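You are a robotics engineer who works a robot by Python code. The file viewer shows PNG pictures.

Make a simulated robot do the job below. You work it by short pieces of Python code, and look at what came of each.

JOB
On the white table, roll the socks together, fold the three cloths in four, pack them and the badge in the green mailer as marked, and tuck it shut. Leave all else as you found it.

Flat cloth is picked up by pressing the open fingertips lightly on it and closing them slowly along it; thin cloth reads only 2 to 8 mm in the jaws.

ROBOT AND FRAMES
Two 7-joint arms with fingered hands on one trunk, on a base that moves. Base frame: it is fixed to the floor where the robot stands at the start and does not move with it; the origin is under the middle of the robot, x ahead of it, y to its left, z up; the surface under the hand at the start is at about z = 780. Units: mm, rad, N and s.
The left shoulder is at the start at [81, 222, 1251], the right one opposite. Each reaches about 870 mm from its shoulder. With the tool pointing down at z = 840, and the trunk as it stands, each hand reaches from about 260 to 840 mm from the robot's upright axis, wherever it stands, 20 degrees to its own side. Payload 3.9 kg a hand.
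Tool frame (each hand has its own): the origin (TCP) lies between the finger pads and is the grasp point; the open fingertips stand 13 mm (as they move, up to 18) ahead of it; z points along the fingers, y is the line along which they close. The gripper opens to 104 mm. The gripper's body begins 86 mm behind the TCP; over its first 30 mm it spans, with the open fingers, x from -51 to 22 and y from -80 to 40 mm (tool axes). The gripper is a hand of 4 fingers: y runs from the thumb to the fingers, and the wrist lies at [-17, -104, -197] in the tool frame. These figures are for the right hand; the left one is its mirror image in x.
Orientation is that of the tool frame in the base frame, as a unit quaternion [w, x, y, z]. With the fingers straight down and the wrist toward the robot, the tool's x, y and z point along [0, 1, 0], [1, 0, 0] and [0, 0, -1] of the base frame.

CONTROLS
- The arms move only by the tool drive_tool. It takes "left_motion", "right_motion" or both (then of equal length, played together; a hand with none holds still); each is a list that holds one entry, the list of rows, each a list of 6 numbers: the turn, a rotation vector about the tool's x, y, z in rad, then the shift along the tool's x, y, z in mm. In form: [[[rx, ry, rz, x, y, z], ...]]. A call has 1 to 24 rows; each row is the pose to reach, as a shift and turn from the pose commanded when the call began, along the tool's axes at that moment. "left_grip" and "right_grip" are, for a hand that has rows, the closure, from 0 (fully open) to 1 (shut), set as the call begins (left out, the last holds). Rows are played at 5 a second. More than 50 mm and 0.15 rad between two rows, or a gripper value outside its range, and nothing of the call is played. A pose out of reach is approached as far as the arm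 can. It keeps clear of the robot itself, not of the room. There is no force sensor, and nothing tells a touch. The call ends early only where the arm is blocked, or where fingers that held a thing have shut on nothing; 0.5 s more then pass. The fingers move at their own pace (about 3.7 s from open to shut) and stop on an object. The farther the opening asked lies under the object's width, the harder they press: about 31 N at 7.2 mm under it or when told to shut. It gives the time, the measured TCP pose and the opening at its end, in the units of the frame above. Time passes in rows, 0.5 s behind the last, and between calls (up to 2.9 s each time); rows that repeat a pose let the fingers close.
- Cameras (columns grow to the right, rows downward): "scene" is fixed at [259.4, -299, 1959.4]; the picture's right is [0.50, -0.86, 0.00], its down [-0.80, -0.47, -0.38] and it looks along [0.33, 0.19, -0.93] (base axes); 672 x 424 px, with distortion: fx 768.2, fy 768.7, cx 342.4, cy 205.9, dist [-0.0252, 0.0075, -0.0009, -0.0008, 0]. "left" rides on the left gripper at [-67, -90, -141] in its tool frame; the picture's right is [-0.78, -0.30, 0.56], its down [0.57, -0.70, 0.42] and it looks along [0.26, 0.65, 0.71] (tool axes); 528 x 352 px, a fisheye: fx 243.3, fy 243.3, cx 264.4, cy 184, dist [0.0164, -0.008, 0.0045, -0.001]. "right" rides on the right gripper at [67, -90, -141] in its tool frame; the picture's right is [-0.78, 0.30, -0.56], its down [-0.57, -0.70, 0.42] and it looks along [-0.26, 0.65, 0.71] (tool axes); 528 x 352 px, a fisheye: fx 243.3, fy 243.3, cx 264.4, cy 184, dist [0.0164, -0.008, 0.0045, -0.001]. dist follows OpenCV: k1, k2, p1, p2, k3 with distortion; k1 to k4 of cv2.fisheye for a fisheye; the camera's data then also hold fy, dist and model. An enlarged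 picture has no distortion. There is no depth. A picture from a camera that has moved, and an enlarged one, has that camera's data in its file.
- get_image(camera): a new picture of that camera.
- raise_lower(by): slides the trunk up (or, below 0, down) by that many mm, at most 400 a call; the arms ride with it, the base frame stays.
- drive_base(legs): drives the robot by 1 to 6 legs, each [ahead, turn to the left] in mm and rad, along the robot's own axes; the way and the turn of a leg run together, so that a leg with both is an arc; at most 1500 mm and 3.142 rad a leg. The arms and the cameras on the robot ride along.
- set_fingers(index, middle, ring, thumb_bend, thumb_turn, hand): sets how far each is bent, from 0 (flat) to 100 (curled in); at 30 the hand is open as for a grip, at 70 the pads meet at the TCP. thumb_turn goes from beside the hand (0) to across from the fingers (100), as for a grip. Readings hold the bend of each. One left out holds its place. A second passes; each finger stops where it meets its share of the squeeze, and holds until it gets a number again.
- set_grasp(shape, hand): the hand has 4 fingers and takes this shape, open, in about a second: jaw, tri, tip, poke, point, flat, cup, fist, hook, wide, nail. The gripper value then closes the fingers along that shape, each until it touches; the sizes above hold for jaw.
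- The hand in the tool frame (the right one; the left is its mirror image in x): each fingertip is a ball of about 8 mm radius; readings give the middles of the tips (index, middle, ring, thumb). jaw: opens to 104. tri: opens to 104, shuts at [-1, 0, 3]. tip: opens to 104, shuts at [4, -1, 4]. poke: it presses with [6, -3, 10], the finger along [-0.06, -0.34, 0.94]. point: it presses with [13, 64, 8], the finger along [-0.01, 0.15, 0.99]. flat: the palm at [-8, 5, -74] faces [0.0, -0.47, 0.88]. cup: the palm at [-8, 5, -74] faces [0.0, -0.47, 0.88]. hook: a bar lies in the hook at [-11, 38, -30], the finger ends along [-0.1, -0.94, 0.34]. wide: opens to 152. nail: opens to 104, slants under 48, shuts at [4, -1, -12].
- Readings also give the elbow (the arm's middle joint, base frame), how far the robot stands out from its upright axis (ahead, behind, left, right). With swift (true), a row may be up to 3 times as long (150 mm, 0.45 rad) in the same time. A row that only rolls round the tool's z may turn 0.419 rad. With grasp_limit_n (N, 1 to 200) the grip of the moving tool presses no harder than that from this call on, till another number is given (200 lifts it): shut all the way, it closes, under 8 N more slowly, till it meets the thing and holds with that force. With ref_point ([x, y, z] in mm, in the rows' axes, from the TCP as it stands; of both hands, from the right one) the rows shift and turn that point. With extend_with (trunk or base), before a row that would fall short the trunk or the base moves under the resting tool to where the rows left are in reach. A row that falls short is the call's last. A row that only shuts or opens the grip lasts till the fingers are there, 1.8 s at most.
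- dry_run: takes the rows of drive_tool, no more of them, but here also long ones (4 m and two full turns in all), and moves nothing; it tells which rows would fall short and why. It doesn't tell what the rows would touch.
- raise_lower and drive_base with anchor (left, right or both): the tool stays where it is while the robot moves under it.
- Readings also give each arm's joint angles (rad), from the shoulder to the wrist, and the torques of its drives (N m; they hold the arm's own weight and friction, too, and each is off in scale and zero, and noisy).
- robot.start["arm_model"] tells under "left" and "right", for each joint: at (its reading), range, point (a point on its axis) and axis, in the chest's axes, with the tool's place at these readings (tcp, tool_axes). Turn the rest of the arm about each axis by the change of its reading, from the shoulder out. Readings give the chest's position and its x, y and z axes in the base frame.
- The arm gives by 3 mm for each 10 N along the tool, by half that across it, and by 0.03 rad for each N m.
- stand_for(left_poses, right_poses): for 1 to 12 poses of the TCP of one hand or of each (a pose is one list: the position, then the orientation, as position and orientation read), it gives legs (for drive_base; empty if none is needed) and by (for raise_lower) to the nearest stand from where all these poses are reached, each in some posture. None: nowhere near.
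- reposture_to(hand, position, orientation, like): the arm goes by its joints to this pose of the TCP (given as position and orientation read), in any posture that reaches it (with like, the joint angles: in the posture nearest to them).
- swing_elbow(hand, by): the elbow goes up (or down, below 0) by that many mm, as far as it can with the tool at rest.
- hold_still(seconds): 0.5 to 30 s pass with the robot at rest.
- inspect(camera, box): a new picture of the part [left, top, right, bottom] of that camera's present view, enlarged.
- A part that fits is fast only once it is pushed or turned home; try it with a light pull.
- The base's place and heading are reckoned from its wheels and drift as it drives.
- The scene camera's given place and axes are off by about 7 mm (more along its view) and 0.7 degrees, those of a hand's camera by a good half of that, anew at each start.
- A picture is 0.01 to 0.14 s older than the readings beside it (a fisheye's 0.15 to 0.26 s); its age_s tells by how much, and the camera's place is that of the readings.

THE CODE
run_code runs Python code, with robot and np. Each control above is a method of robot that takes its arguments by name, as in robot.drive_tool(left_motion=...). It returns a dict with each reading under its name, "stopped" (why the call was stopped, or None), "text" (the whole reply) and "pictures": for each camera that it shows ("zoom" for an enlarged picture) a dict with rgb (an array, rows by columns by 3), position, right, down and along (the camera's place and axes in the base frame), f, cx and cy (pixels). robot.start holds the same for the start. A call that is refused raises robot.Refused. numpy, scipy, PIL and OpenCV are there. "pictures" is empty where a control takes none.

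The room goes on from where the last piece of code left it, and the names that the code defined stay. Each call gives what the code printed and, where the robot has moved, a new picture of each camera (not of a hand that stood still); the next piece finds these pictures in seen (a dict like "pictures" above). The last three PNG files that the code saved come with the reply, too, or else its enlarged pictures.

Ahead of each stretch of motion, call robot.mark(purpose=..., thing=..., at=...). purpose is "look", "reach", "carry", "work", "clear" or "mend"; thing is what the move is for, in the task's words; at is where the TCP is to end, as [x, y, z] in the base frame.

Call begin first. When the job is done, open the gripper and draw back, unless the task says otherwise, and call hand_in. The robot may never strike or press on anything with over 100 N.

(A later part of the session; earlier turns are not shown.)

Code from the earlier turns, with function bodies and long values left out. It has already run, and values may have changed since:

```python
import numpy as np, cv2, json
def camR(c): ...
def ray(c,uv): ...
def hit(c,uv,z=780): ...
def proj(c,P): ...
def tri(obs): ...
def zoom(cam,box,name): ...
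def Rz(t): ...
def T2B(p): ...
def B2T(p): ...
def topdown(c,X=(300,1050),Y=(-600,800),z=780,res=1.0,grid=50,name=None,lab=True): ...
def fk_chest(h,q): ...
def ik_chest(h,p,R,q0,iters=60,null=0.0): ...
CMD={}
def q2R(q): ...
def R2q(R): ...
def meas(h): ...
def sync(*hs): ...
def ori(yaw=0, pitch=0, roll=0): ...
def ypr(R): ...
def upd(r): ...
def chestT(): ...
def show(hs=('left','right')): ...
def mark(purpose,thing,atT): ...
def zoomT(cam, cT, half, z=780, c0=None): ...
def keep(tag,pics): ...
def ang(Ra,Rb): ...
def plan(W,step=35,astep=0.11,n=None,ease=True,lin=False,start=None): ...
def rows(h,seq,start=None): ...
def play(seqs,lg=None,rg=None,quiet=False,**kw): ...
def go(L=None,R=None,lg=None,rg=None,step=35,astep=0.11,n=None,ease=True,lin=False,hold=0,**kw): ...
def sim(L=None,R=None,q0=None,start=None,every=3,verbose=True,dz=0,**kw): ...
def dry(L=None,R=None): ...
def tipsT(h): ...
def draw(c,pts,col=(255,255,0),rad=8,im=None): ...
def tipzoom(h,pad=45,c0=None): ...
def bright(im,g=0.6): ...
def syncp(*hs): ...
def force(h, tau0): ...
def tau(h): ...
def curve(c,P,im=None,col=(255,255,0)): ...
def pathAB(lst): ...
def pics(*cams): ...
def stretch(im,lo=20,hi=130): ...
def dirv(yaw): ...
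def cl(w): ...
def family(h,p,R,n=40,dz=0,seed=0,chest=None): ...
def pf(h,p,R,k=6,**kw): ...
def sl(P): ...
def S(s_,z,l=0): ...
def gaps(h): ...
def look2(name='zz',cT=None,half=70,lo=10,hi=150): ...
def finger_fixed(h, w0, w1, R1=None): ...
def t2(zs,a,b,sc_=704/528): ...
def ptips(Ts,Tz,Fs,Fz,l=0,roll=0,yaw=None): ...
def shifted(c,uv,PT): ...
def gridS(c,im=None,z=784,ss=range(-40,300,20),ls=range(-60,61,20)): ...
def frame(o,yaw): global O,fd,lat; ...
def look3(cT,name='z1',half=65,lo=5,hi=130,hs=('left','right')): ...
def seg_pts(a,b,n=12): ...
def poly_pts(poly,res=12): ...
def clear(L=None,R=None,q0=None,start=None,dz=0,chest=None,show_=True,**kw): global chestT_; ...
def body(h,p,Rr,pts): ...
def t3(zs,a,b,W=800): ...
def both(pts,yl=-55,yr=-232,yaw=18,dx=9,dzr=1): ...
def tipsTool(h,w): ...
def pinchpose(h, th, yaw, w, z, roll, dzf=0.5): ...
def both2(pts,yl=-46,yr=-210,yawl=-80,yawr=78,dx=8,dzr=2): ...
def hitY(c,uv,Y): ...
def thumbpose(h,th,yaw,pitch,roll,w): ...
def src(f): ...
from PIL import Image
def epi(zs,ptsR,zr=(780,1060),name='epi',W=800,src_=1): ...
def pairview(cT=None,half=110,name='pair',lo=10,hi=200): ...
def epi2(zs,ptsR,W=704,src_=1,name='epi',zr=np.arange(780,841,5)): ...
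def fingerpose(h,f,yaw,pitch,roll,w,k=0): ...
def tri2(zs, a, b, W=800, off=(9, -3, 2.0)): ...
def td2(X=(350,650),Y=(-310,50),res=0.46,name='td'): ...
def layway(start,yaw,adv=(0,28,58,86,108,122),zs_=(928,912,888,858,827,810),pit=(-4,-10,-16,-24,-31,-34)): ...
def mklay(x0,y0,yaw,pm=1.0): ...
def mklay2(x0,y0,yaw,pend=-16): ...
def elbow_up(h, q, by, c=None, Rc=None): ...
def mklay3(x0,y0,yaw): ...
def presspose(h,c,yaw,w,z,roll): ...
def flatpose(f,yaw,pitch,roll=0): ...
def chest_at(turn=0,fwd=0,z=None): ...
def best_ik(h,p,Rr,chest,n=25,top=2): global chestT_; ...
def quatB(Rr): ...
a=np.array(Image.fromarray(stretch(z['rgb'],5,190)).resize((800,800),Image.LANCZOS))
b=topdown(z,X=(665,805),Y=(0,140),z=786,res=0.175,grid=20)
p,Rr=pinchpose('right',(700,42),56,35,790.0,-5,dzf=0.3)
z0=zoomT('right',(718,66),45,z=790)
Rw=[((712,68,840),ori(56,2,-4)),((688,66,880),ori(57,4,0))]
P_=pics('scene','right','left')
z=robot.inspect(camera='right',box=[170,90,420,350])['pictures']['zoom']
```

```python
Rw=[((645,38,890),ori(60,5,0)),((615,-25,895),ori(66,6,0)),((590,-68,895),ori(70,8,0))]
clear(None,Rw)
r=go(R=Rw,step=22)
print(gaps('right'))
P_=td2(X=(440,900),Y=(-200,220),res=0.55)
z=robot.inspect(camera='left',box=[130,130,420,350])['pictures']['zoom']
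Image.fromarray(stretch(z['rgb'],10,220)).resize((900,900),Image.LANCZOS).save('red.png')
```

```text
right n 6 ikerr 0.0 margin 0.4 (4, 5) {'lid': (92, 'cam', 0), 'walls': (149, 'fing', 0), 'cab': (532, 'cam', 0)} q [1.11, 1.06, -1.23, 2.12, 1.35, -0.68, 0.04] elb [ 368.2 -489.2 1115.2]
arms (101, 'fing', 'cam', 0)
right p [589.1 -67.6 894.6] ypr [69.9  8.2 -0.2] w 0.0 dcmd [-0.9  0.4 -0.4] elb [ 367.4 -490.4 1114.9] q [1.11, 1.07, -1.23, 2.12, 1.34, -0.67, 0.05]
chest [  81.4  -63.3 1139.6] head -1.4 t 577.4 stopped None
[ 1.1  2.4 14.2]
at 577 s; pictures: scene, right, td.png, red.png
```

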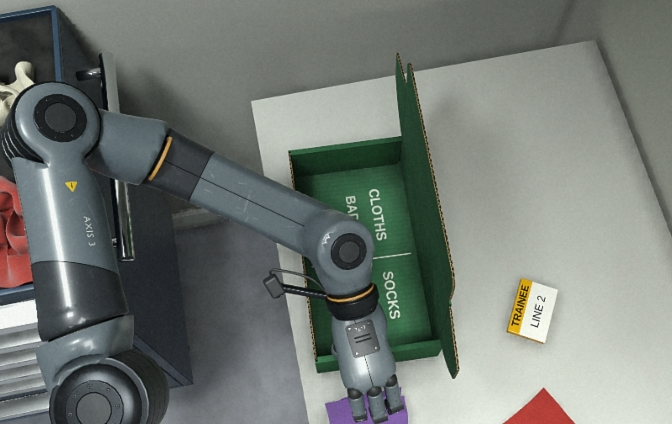

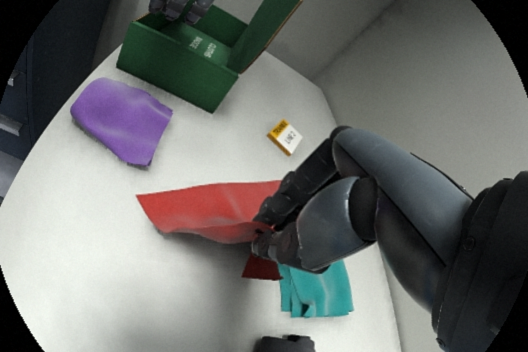

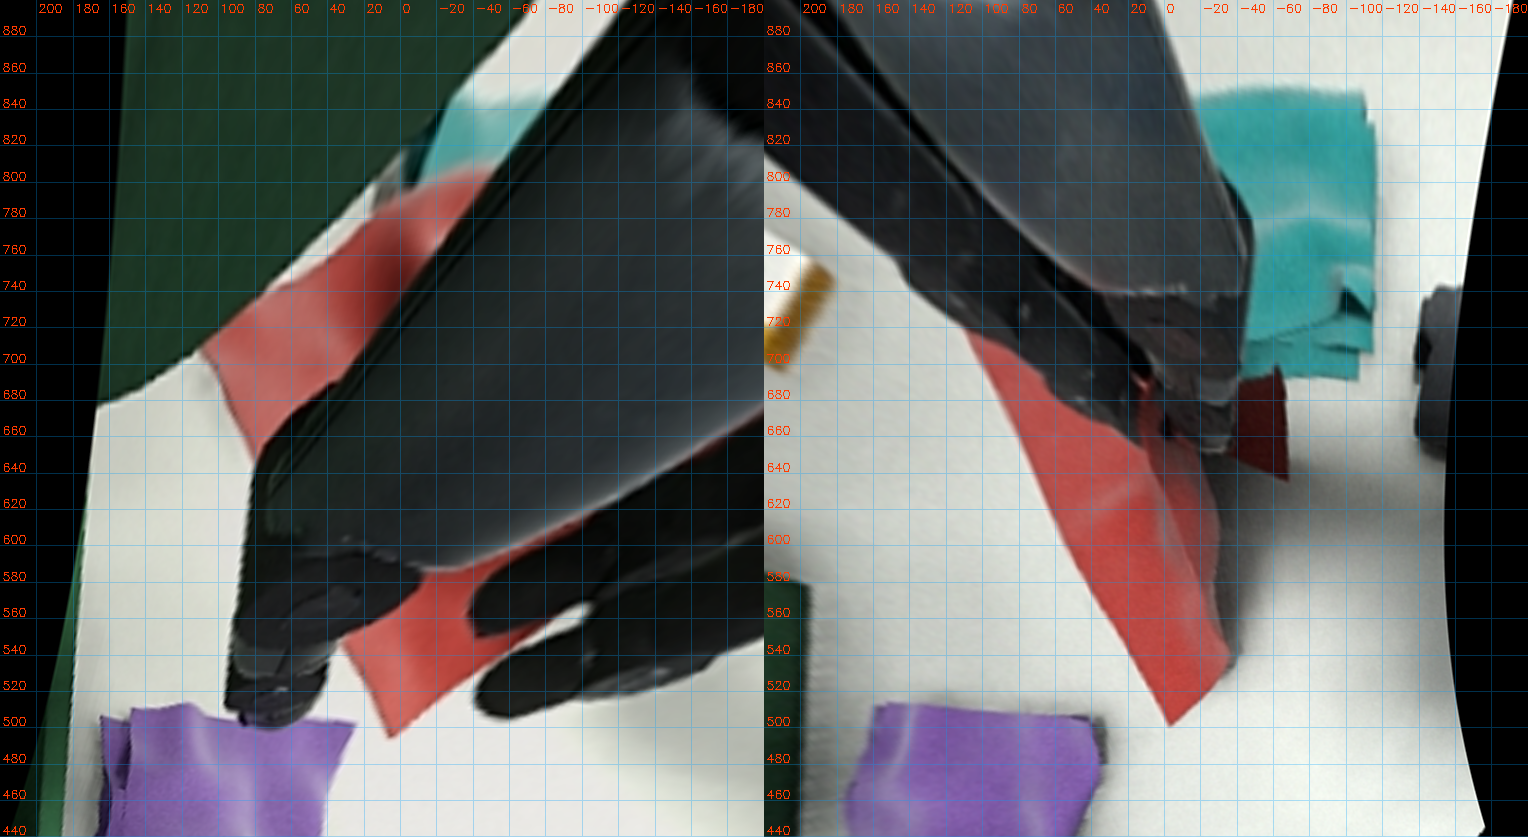

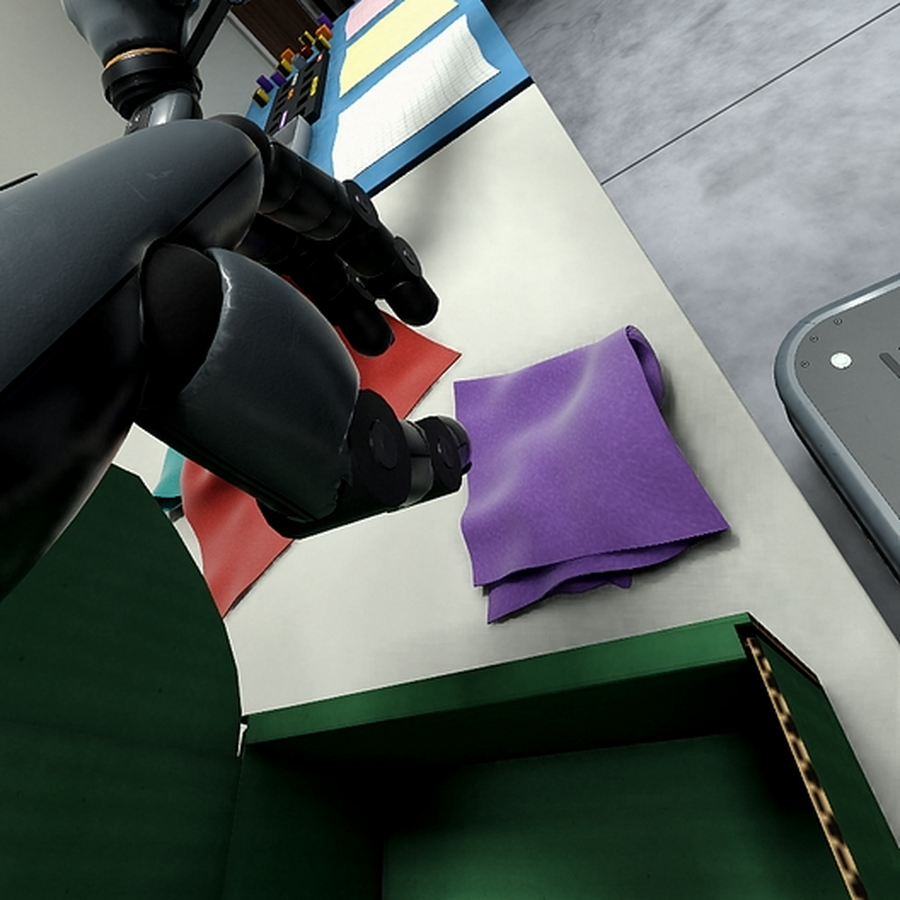

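```python
upd(robot.raise_lower(by=252,anchor='both')); sync(); show()
Rw=[((568,-120,888),ori(72,6,0)),((545,-175,872),ori(74,5,0))]
Lw=[((450,70,915),ori(-70,8,0)),((465,-5,880),ori(-55,2,4))]
clear(Lw,Rw); dry(Lw,Rw)
```

```text
left p [439.7 140.  929.9] ypr [-84.6  14.9  -0.3] w 32.6 dcmd [0. 0. 0.] elb [ 301.7  415.3 1386.9] q [1.04, 1.41, -2.16, 1.92, 0.3, 0.49, 0.36]
right p [589.5 -67.4 892.9] ypr [69.9  8.   0.1] w 0.0 dcmd [0. 0. 0.] elb [ 365.7 -430.  1249.9] q [0.84, 0.72, -1.5, 1.6, 1.13, -0.31, -0.16]
chest [  81.2  -63.2 1390.6] head -1.4 t 581.6 stopped None
left n 7 ikerr 0.3 margin 0.4 (4, 3) {'lid': (53, 'wrist', 0), 'walls': (67, 'thumb', 0), 'cab': (188, 'elbow', 6)} q [0.16, 0.87, -1.16, 1.99, 0.14, -0.61, 0.42] elb [ 216.6  358.4 1188.2]
right n 7 ikerr 0.1 margin 0.78 (4, 6) {'lid': (167, 'fing', 0), 'walls': (247, 'fing', 0), 'cab': (597, 'fing', 0)} q [0.88, 0.97, -1.62, 1.74, 1.56, -0.25, -0.62] elb [ 345.4 -485.7 1293.9]
arms (97, 'fing', 'fing', 6)
every row is in reach
left fingertips at the last pose, as now bent (base frame): [[290.0, -374.0, 878.0], [309.0, -378.0, 879.0], [329.0, -383.0, 885.0], [310.0, -329.0, 878.0]]
right fingertips at the last pose, as now bent (base frame): [[231.0, -516.0, 869.0], [239.0, -532.0, 869.0], [242.0, -551.0, 873.0], [221.0, -530.0, 869.0]]
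at 582 s; pictures: scene
```

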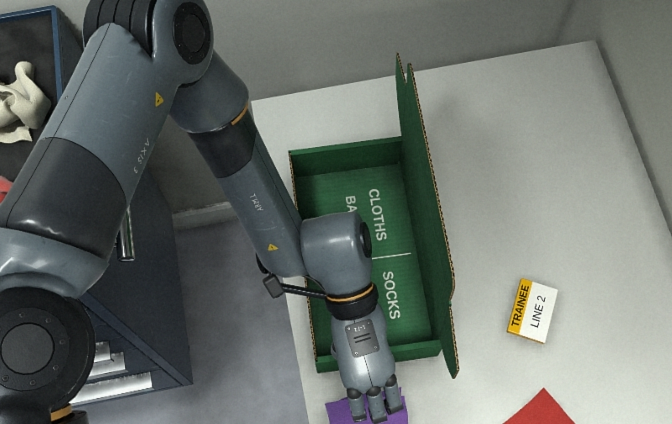

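```python
mark('carry','red cloth',Rw[-1][0])
r=go(L=Lw,R=Rw,step=24)
print(gaps('right'))
P_=td2(X=(380,780),Y=(-270,110),res=0.5)
zs=pairview((520,-85,810),95)
```

```text
left p [464.7  -6.1 881.6] ypr [-55.1   2.2   3.6] w 32.6 dcmd [-0.3 -1.1  1.6] elb [ 226.3  361.8 1194.9] q [0.2, 0.89, -1.2, 1.99, 0.12, -0.6, 0.48]
right p [ 545.2 -175.8  873.3] ypr [73.9  4.7 -0.1] w 0.0 dcmd [ 0.2 -0.8  1.3] elb [ 343.2 -487.6 1292.1] q [0.87, 0.97, -1.6, 1.74, 1.52, -0.26, -0.59]
chest [  81.3  -63.2 1390.5] head -1.4 t 584.5 stopped None
[ 1.1  2.1 14.2]
at 585 s; pictures: scene, right, left, td.png, pair.png
```

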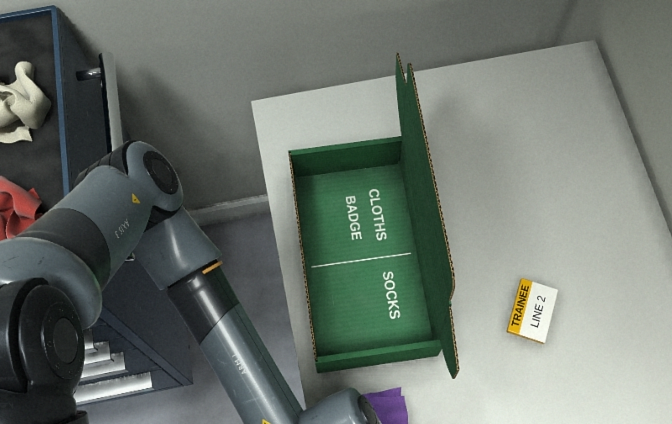

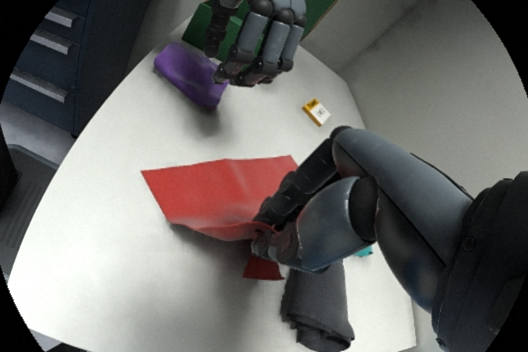

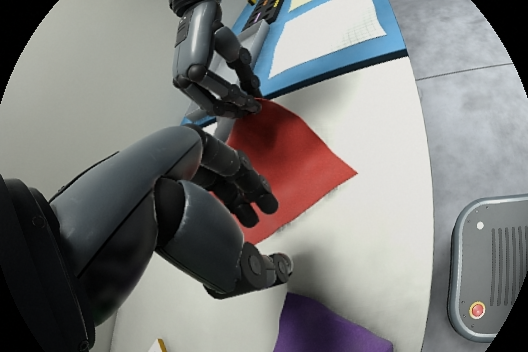

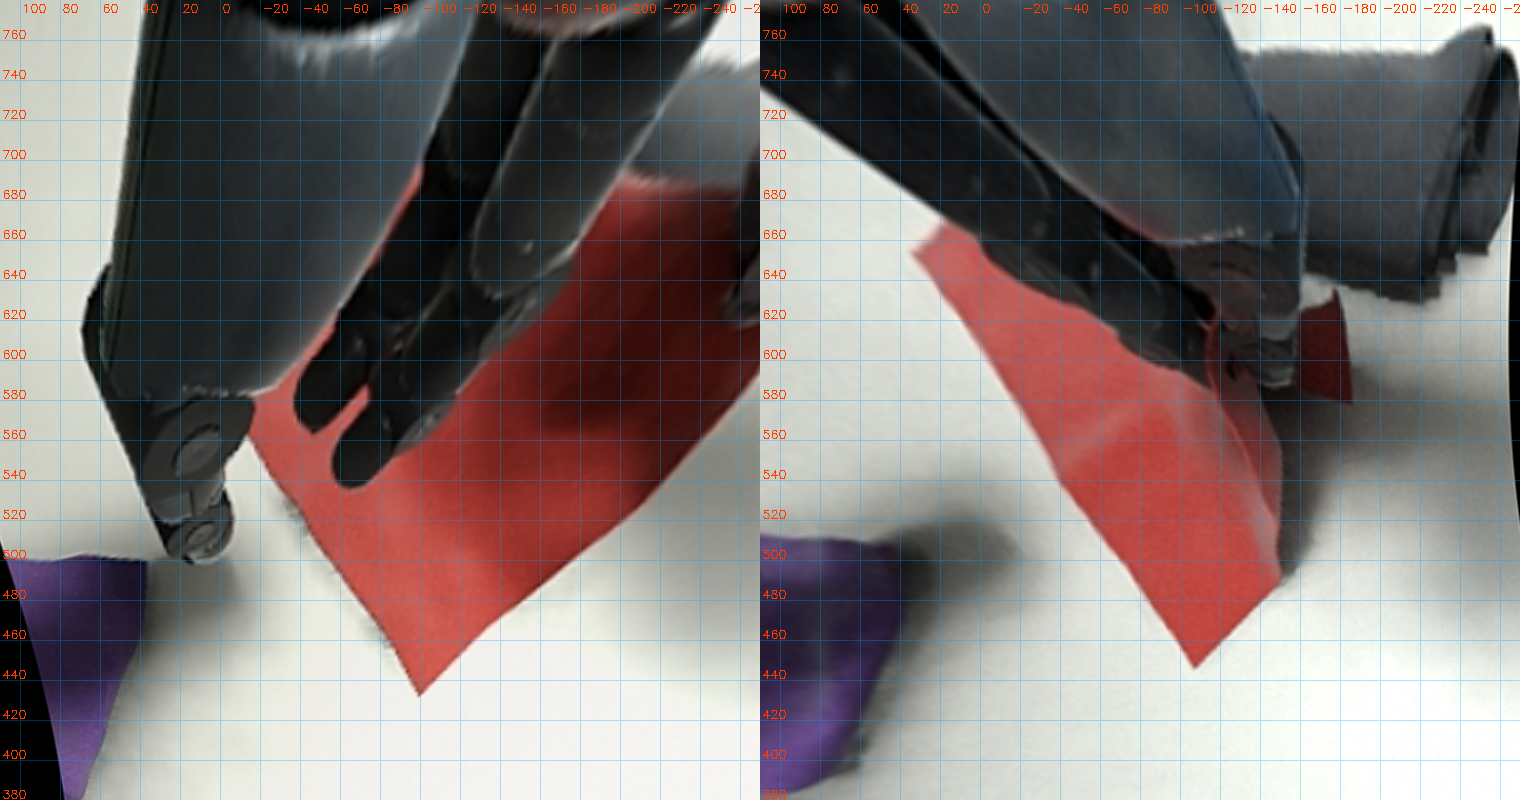

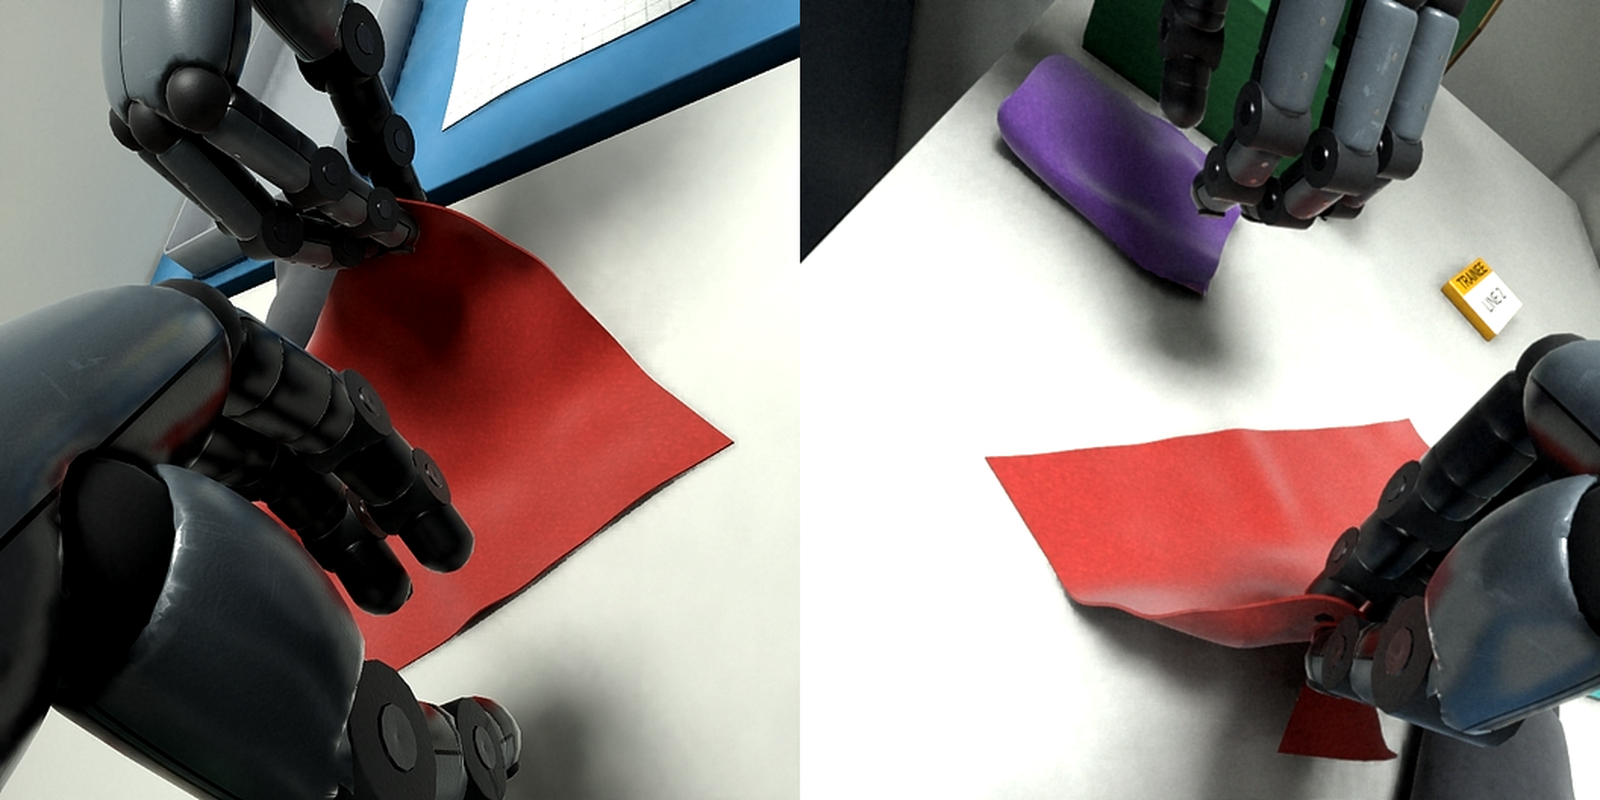

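```python
p,Rr=pinchpose('left',(456,-100),-52,35,788.3,5,dzf=0.3)
Lw=[(p+[-10,25,55],Rr),(p+[-4,6,30],Rr)]
Rw=[((540,-194,850),ori(72,20,0)),((537,-207,834),ori(72,32,0))]
clear(Lw+[(p,Rr)],Rw+[Rw[-1]])
mark('reach','red cloth corner',p)
r=go(L=Lw,R=Rw,lg=cl(35),step=25,astep=0.1)
P_=td2(X=(390,600),Y=(-240,-20),res=0.28)
zs=look3((470,-120,795),'z1',half=55,lo=10,hi=200)
```

```text
left n 7 ikerr 0.0 margin 0.56 (4, 0) {'lid': (103, 'wrist', 0), 'walls': (159, 'fore1', 6), 'cab': (171, 'upper', 3)} q [0.21, 0.38, -1.24, 1.46, -0.13, -0.59, 0.58] elb [ 231.2  234.8 1119.7]
right n 7 ikerr 0.3 margin 0.5 (5, 5) {'lid': (270, 'fing', 0), 'walls': (339, 'fing', 0), 'cab': (644, 'fing', 0)} q [0.27, 0.74, -0.76, 1.25, 2.36, -0.81, -1.92] elb [ 240.6 -465.1 1179.1]
arms (34, 'fing', 'fing', 6)
left p [ 467.6 -115.3  823.8] ypr [-52.1   1.4   4.8] w 34.9 dcmd [-0.1 -0.8  1.7] elb [ 230.3  252.8 1127. ] q [0.2, 0.45, -1.24, 1.61, -0.09, -0.67, 0.56]
right p [ 536.8 -207.9  835.6] ypr [72.2 32.  -0.3] w 0.0 dcmd [-0.2 -0.9  1.6] elb [ 238.3 -465.9 1178.9] q [0.26, 0.74, -0.75, 1.26, 2.35, -0.82, -1.92]
chest [  81.2  -63.4 1391.7] head -1.4 t 586.5 stopped None
at 586 s; pictures: scene, right, left, td.png, z1.png
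```

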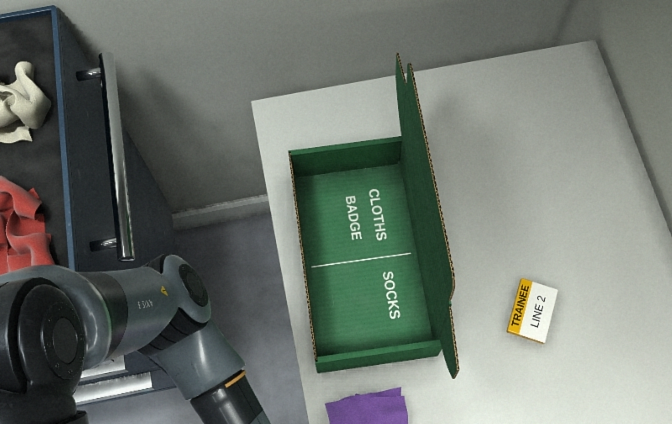

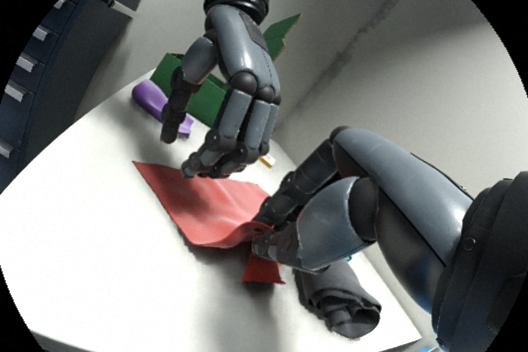

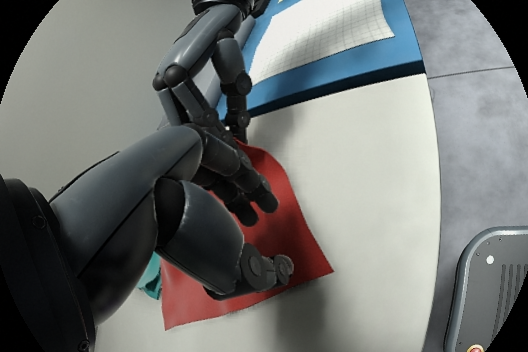

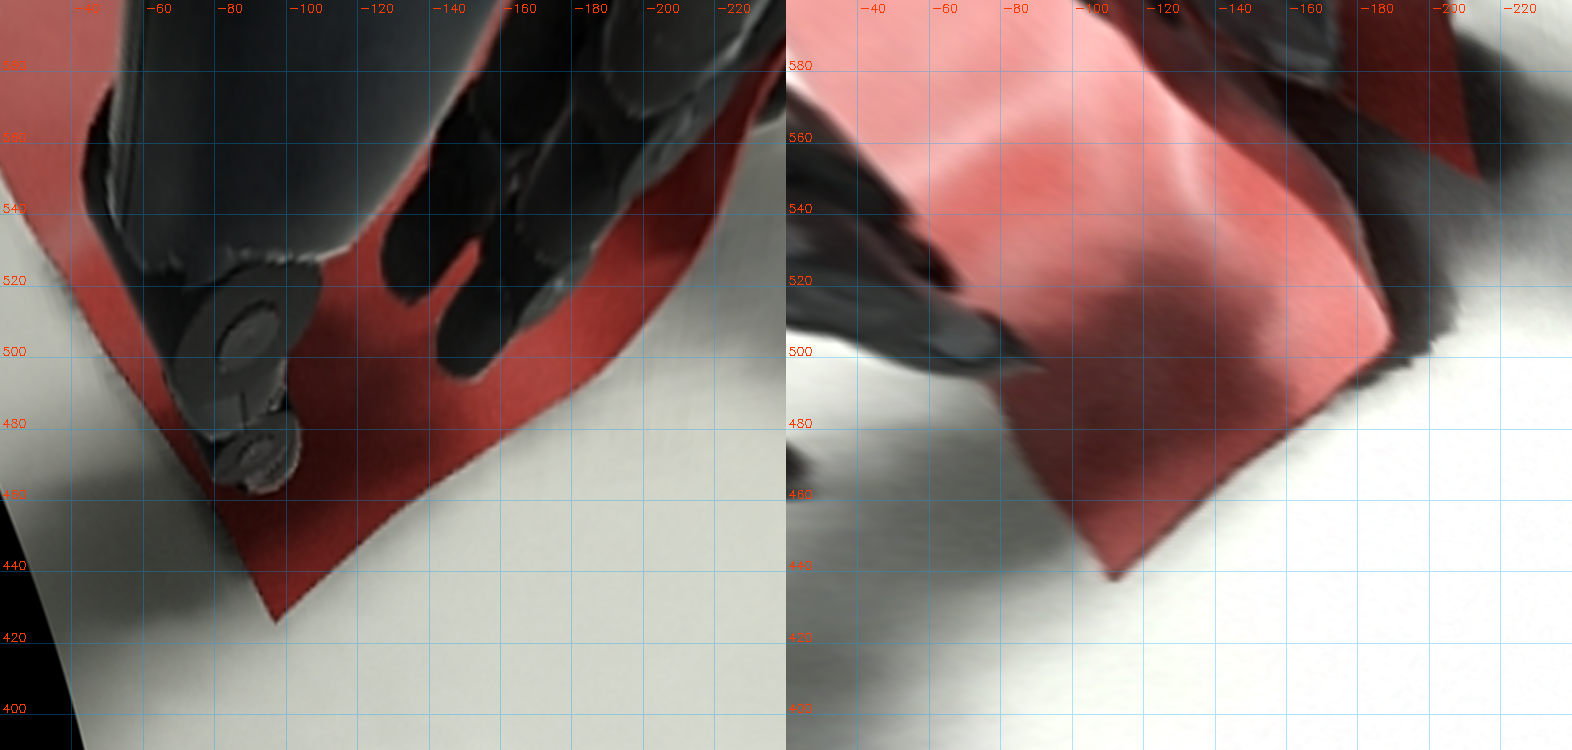

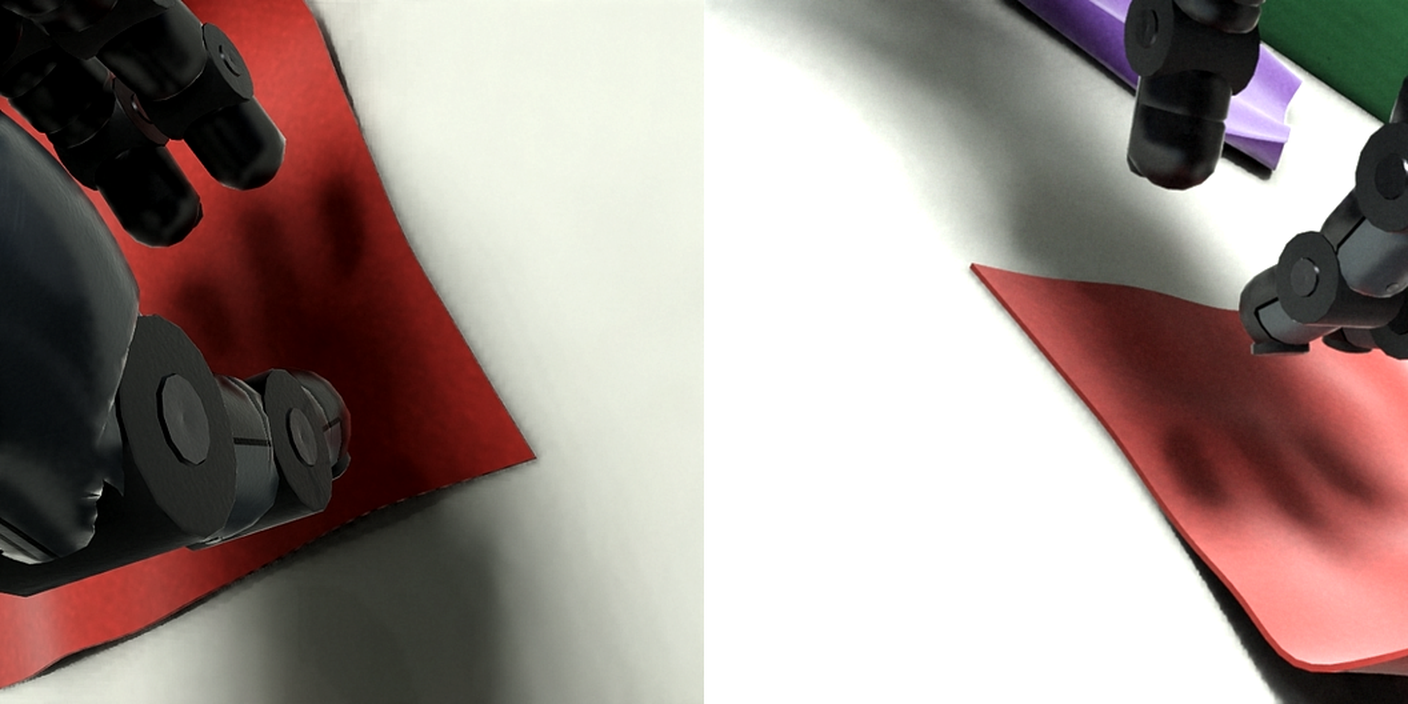

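```python
p,Rr=pinchpose('left',(449,-98),-52,35,787.6,5,dzf=0.3)
r=go(L=[(p,Rr)],n=4)
zs0=look3((465,-118,790),'z2',half=45,lo=10,hi=200)
d=meas('left')[0]-CMD['left'][0]
print(tipsT('left').round(1),d)
if 1.8<d[2]<4.5:
    r=go(L=[(p,Rr)],n=1,hold=6,lg=1.0,grasp_limit_n=12)
    print(gaps('left'))
    zs=look3((465,-118,795),'z1',half=45,lo=10,hi=200)
```

```text
left p [ 464.4 -120.3  792.9] ypr [-52.    1.4   4.8] w 34.9 dcmd [-0.3 -1.8  1.5] elb [ 223.6  236.2 1119.1] q [0.18, 0.38, -1.23, 1.47, -0.14, -0.59, 0.57]
chest [  81.3  -63.7 1391.7] head -1.4 t 587.5 stopped None
[[ 472.5 -144.8  789. ]
 [ 488.9 -133.7  790.8]
 [ 504.7 -120.5  796.4]
 [ 448.5  -99.4  789.6]] [-0.3 -1.8  1.5]
at 588 s; pictures: scene, left, z2.png
```

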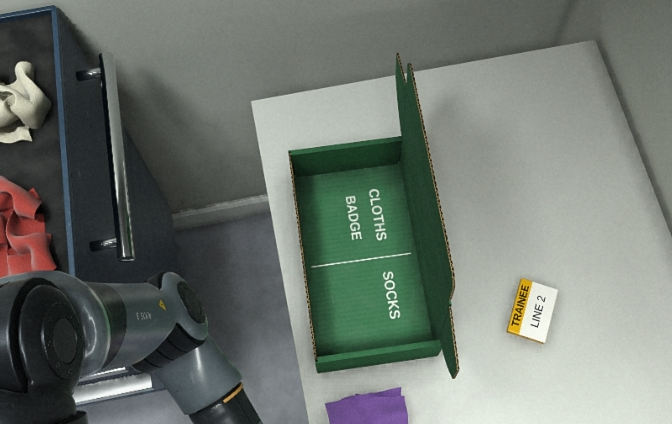

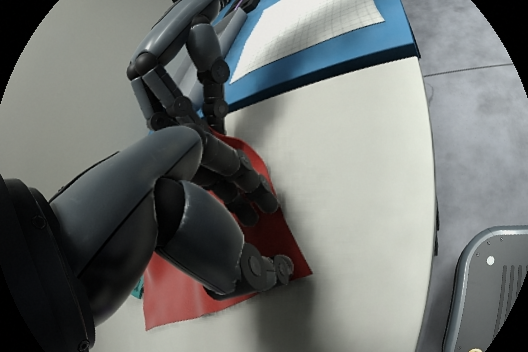

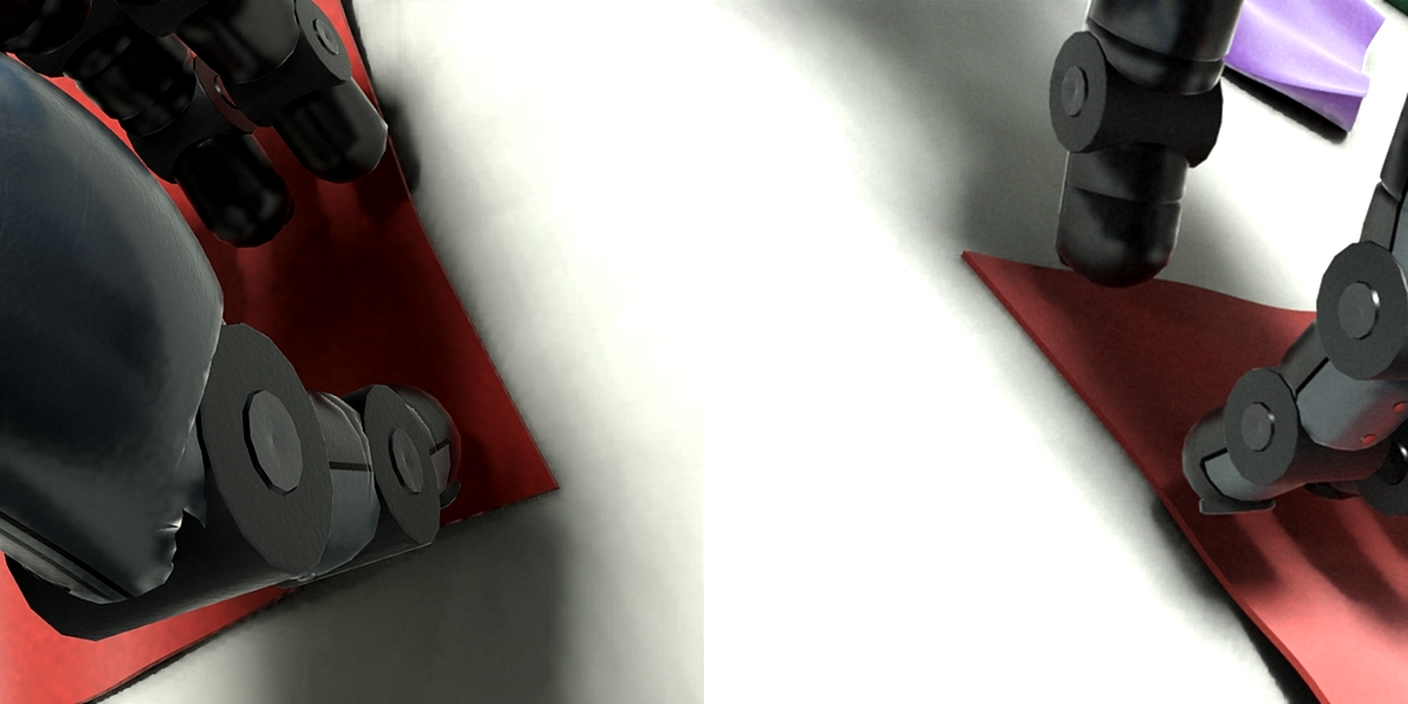

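```python
p,Rr=CMD['left']; p2=p+[0.5,0,-3.5]
r=go(L=[(p2,Rr)],n=1)
zs0=look3((465,-118,790),'z2',half=45,lo=10,hi=200)
d=meas('left')[0]-CMD['left'][0]
print(tipsT('left').round(1),d)
```

```text
left p [ 464.6 -120.5  791.5] ypr [-52.    1.4   4.8] w 35.1 dcmd [-0.5 -1.9  3.6] elb [ 223.4  234.8 1118.9] q [0.18, 0.38, -1.23, 1.46, -0.14, -0.59, 0.57]
chest [  80.7  -63.3 1391.8] head -1.4 t 588.0 stopped None
[[ 472.8 -144.9  787.6]
 [ 489.2 -133.9  789.4]
 [ 505.  -120.7  795. ]
 [ 448.8  -99.5  788.2]] [-0.5 -1.9  3.6]
at 588 s; pictures: scene, z2.png
```

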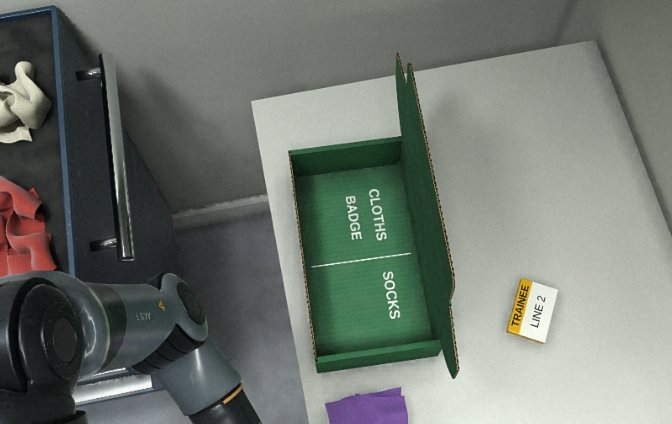

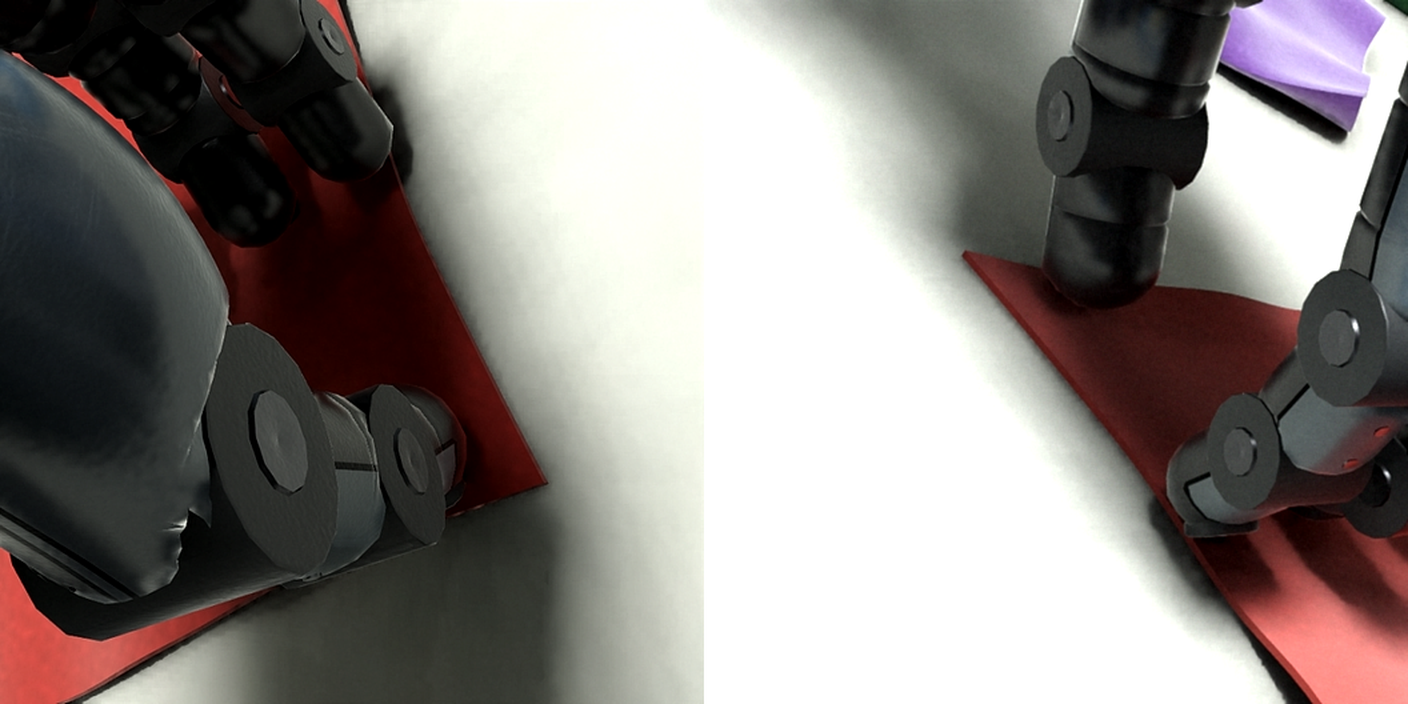

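```python
p,Rr=CMD['left']; p2=p+[0,0,-0.7]
r=go(L=[(p2,Rr)],n=1,hold=6,lg=1.0,grasp_limit_n=12)
print(gaps('left'))
zs=look3((465,-118,795),'z1',half=45,lo=10,hi=200)
```

```text
left p [ 464.5 -121.2  791.9] ypr [-52.1   1.5   4.9] w 0.0 dcmd [-0.6 -2.7  4.7] elb [ 223.4  234.8 1118.9] q [0.18, 0.38, -1.23, 1.46, -0.14, -0.59, 0.57]
chest [  80.3  -63.4 1391.9] head -1.4 t 591.4 stopped None
[ 0.2  3.  14.4]
at 592 s; pictures: scene, left, z1.png
```

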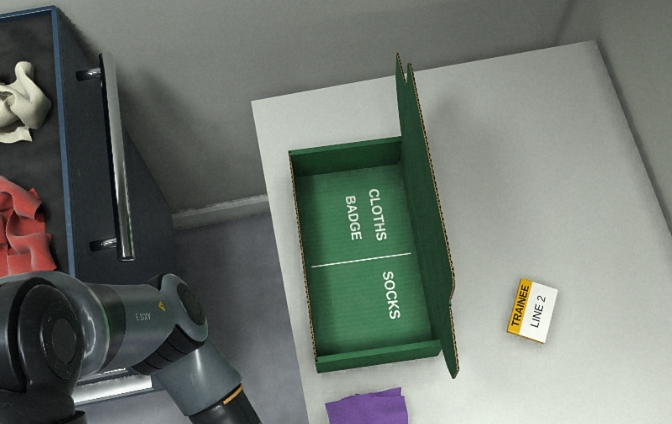

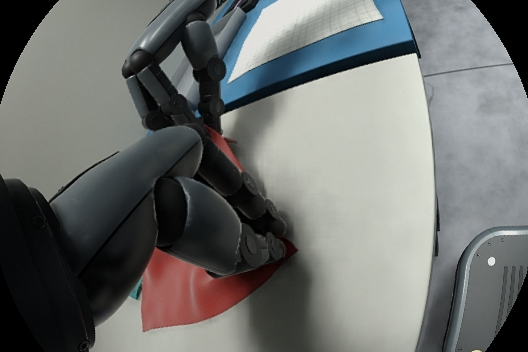

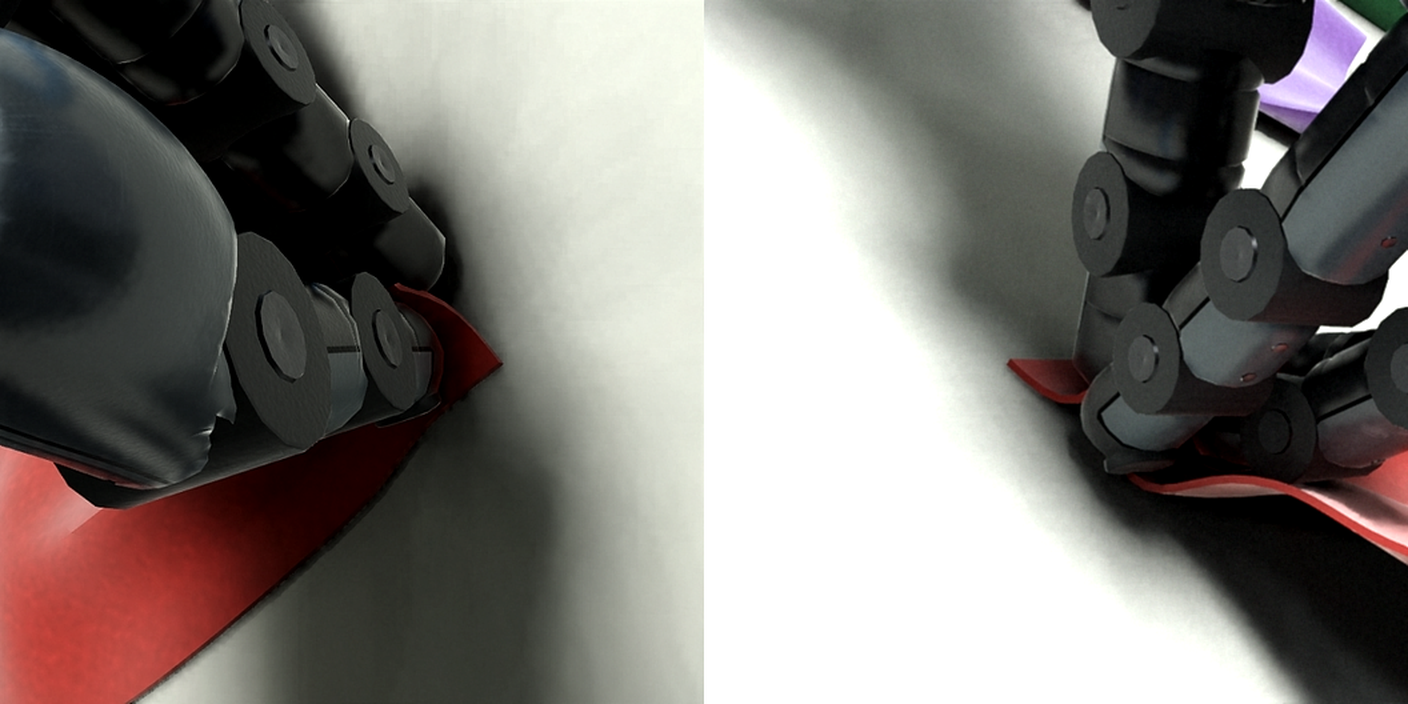

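```python
Lw=[((462,-119,818),ori(-54,5,3)),((452,-104,850),ori(-62,10,0))]
Rw=[((532,-207,842),ori(73,31,0)),((512,-208,856),ori(76,28,0))]
clear(Lw,Rw)
mark('work','red cloth',Lw[-1][0])
r=go(L=Lw,R=Rw,step=18)
print(gaps('left'),gaps('right'))
zs=pairview((500,-140,830),85)
```

```text
left n 4 ikerr 0.0 margin 0.77 (4, 3) {'lid': (127, 'wrist', 3), 'walls': (162, 'fore1', 0), 'cab': (171, 'elbow', 0)} q [0.26, 0.65, -1.3, 1.75, 0.07, -0.4, 0.47] elb [ 243.4  305.3 1156.4]
right n 4 ikerr 0.1 margin 0.52 (5, 0) {'lid': (323, 'fing', 3), 'walls': (380, 'fing', 2), 'cab': (664, 'fing', 3)} q [0.27, 0.87, -0.83, 1.47, 2.3, -0.74, -1.79] elb [ 232.1 -493.1 1203.8]
arms (43, 'fing', 'fing', 0)
left p [ 451.5 -104.8  852. ] ypr [-62.   10.2  -0. ] w 0.0 dcmd [-0.5 -0.8  2. ] elb [ 244.1  306.3 1155.9] q [0.26, 0.66, -1.3, 1.76, 0.07, -0.41, 0.47]
right p [ 511.9 -209.1  857.1] ypr [76.1 28.  -0.1] w 0.0 dcmd [-0.1 -1.1  1.1] elb [ 233.9 -496.2 1206.1] q [0.28, 0.89, -0.85, 1.48, 2.31, -0.73, -1.8]
chest [  81.1  -63.3 1390.9] head -1.4 t 594.0 stopped None
[ 0.2  3.  14.4] [ 2.2  4.3 15.1]
at 595 s; pictures: scene, right, left, pair.png
```

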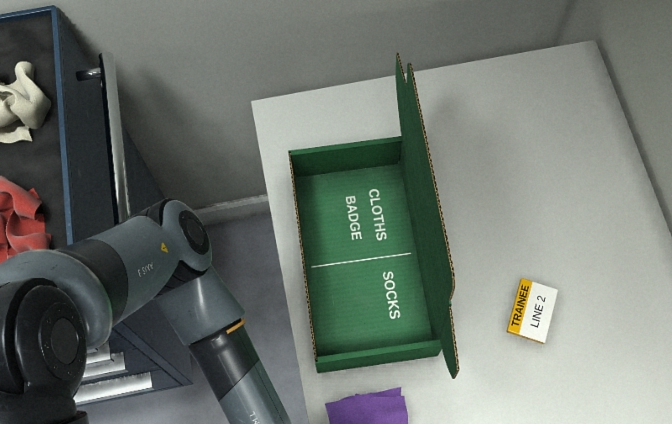

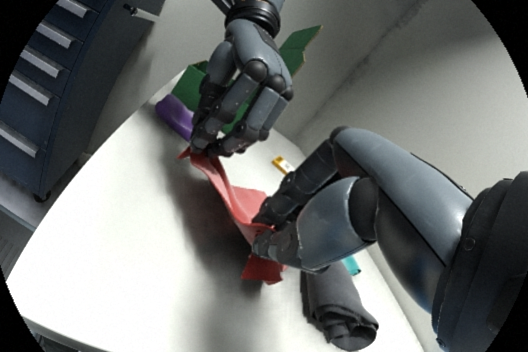

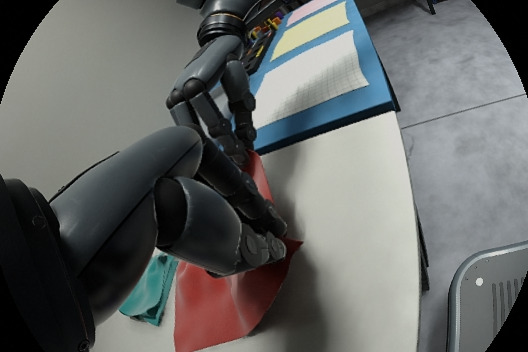

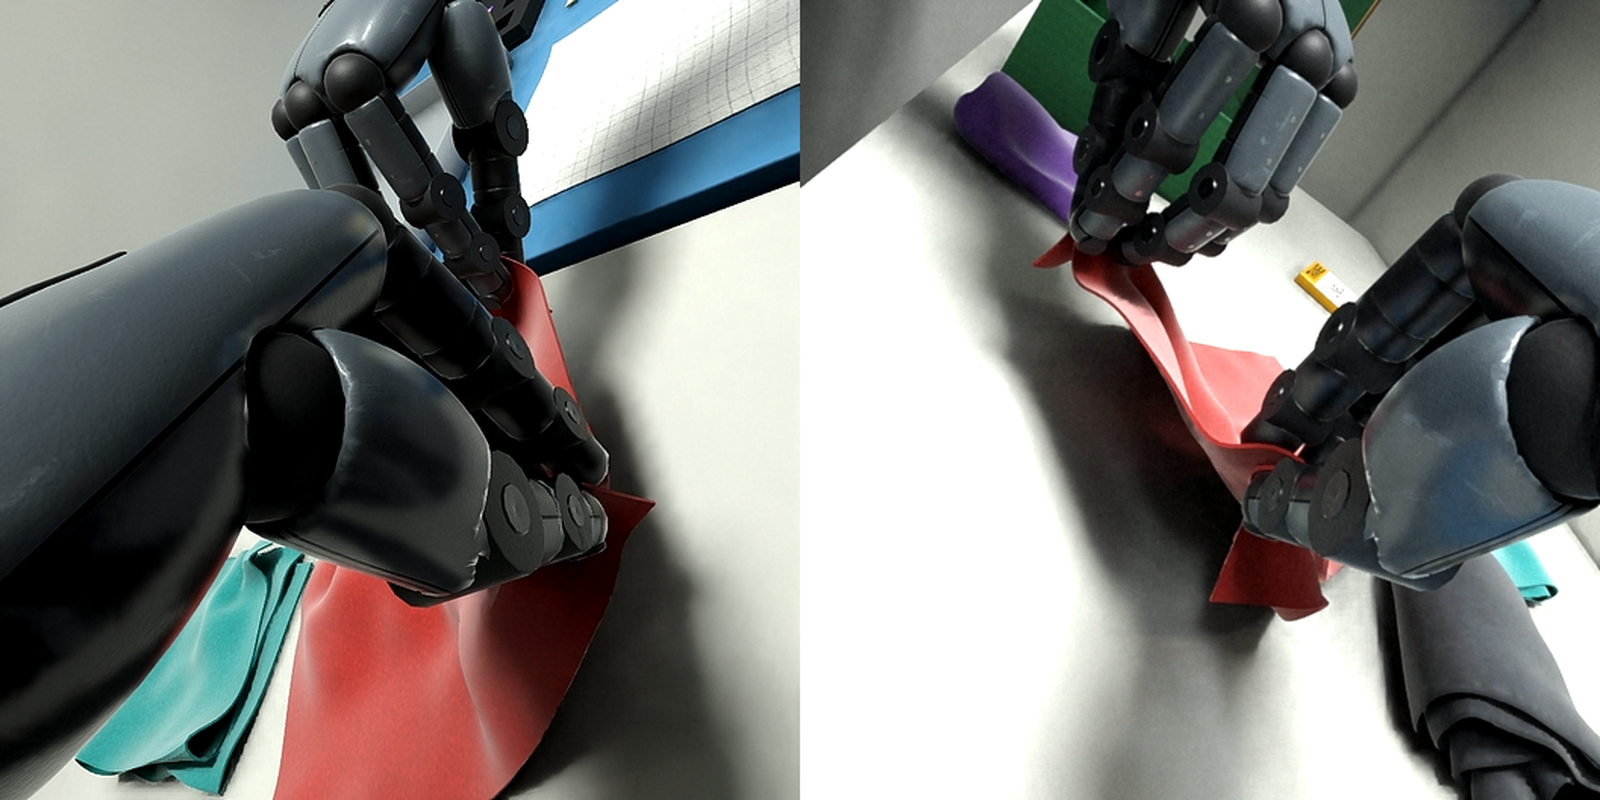

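```python
Lw=[((430,-86,915),ori(-73,12,0)),((398,-72,980),ori(-79,14,0)),((374,-68,1024),ori(-80,15,0))]
Rw=[((462,-200,920),ori(77,28,0)),((412,-193,985),ori(77,28,0)),((378,-191,1028),ori(77,29,0))]
clear(Lw,Rw); t=dry(Lw,Rw)
if 'every row is in reach' in t:
    r=go(L=Lw,R=Rw,step=28)
    print(gaps('left'),gaps('right'))
    zs=pairview((395,-130,900),130)
```

```text
left n 8 ikerr 0.1 margin 0.06 (4, 7) {'lid': (122, 'wrist', 1), 'walls': (176, 'fore2', 0), 'cab': (199, 'elbow', 0)} q [0.55, 1.21, -1.5, 2.45, 0.3, -0.38, 0.38] elb [ 278.8  405.7 1293.4]
right n 8 ikerr 0.0 margin 0.14 (4, 7) {'lid': (321, 'fing', 1), 'walls': (377, 'fing', 1), 'cab': (584, 'fing', 7)} q [-0.02, 1.54, -0.67, 2.37, 2.53, -0.4, -1.7] elb [ 159.3 -576.8 1362.7]
arms (53, 'fing', 'fing', 1)
every row is in reach
left fingertips at the last pose, as now bent (base frame): [[189.0, -324.0, 1023.0], [201.0, -337.0, 1022.0], [219.0, -344.0, 1025.0], [203.0, -318.0, 1019.0]]
right fingertips at the last pose, as now bent (base frame): [[109.0, -401.0, 1027.0], [118.0, -416.0, 1027.0], [121.0, -435.0, 1028.0], [100.0, -415.0, 1021.0]]
left p [ 373.4  -68.5 1025.8] ypr [-80.2  15.1   0.2] w 0.0 dcmd [-0.6 -0.5  1.8] elb [ 281.   405.7 1296.1] q [0.56, 1.22, -1.52, 2.46, 0.29, -0.38, 0.4]
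right p [ 377.2 -191.3 1028.4] ypr [76.8 28.9 -0.1] w 0.0 dcmd [-0.8 -0.3  0.4] elb [ 157.4 -576.8 1362.9] q [-0.04, 1.54, -0.65, 2.38, 2.52, -0.39, -1.69]
chest [  81.1  -63.4 1390.9] head -1.4 t 600.3 stopped None
[ 0.2  3.  14.4] [ 2.   3.9 15.1]
at 601 s; pictures: scene, right, left, pair.png
```

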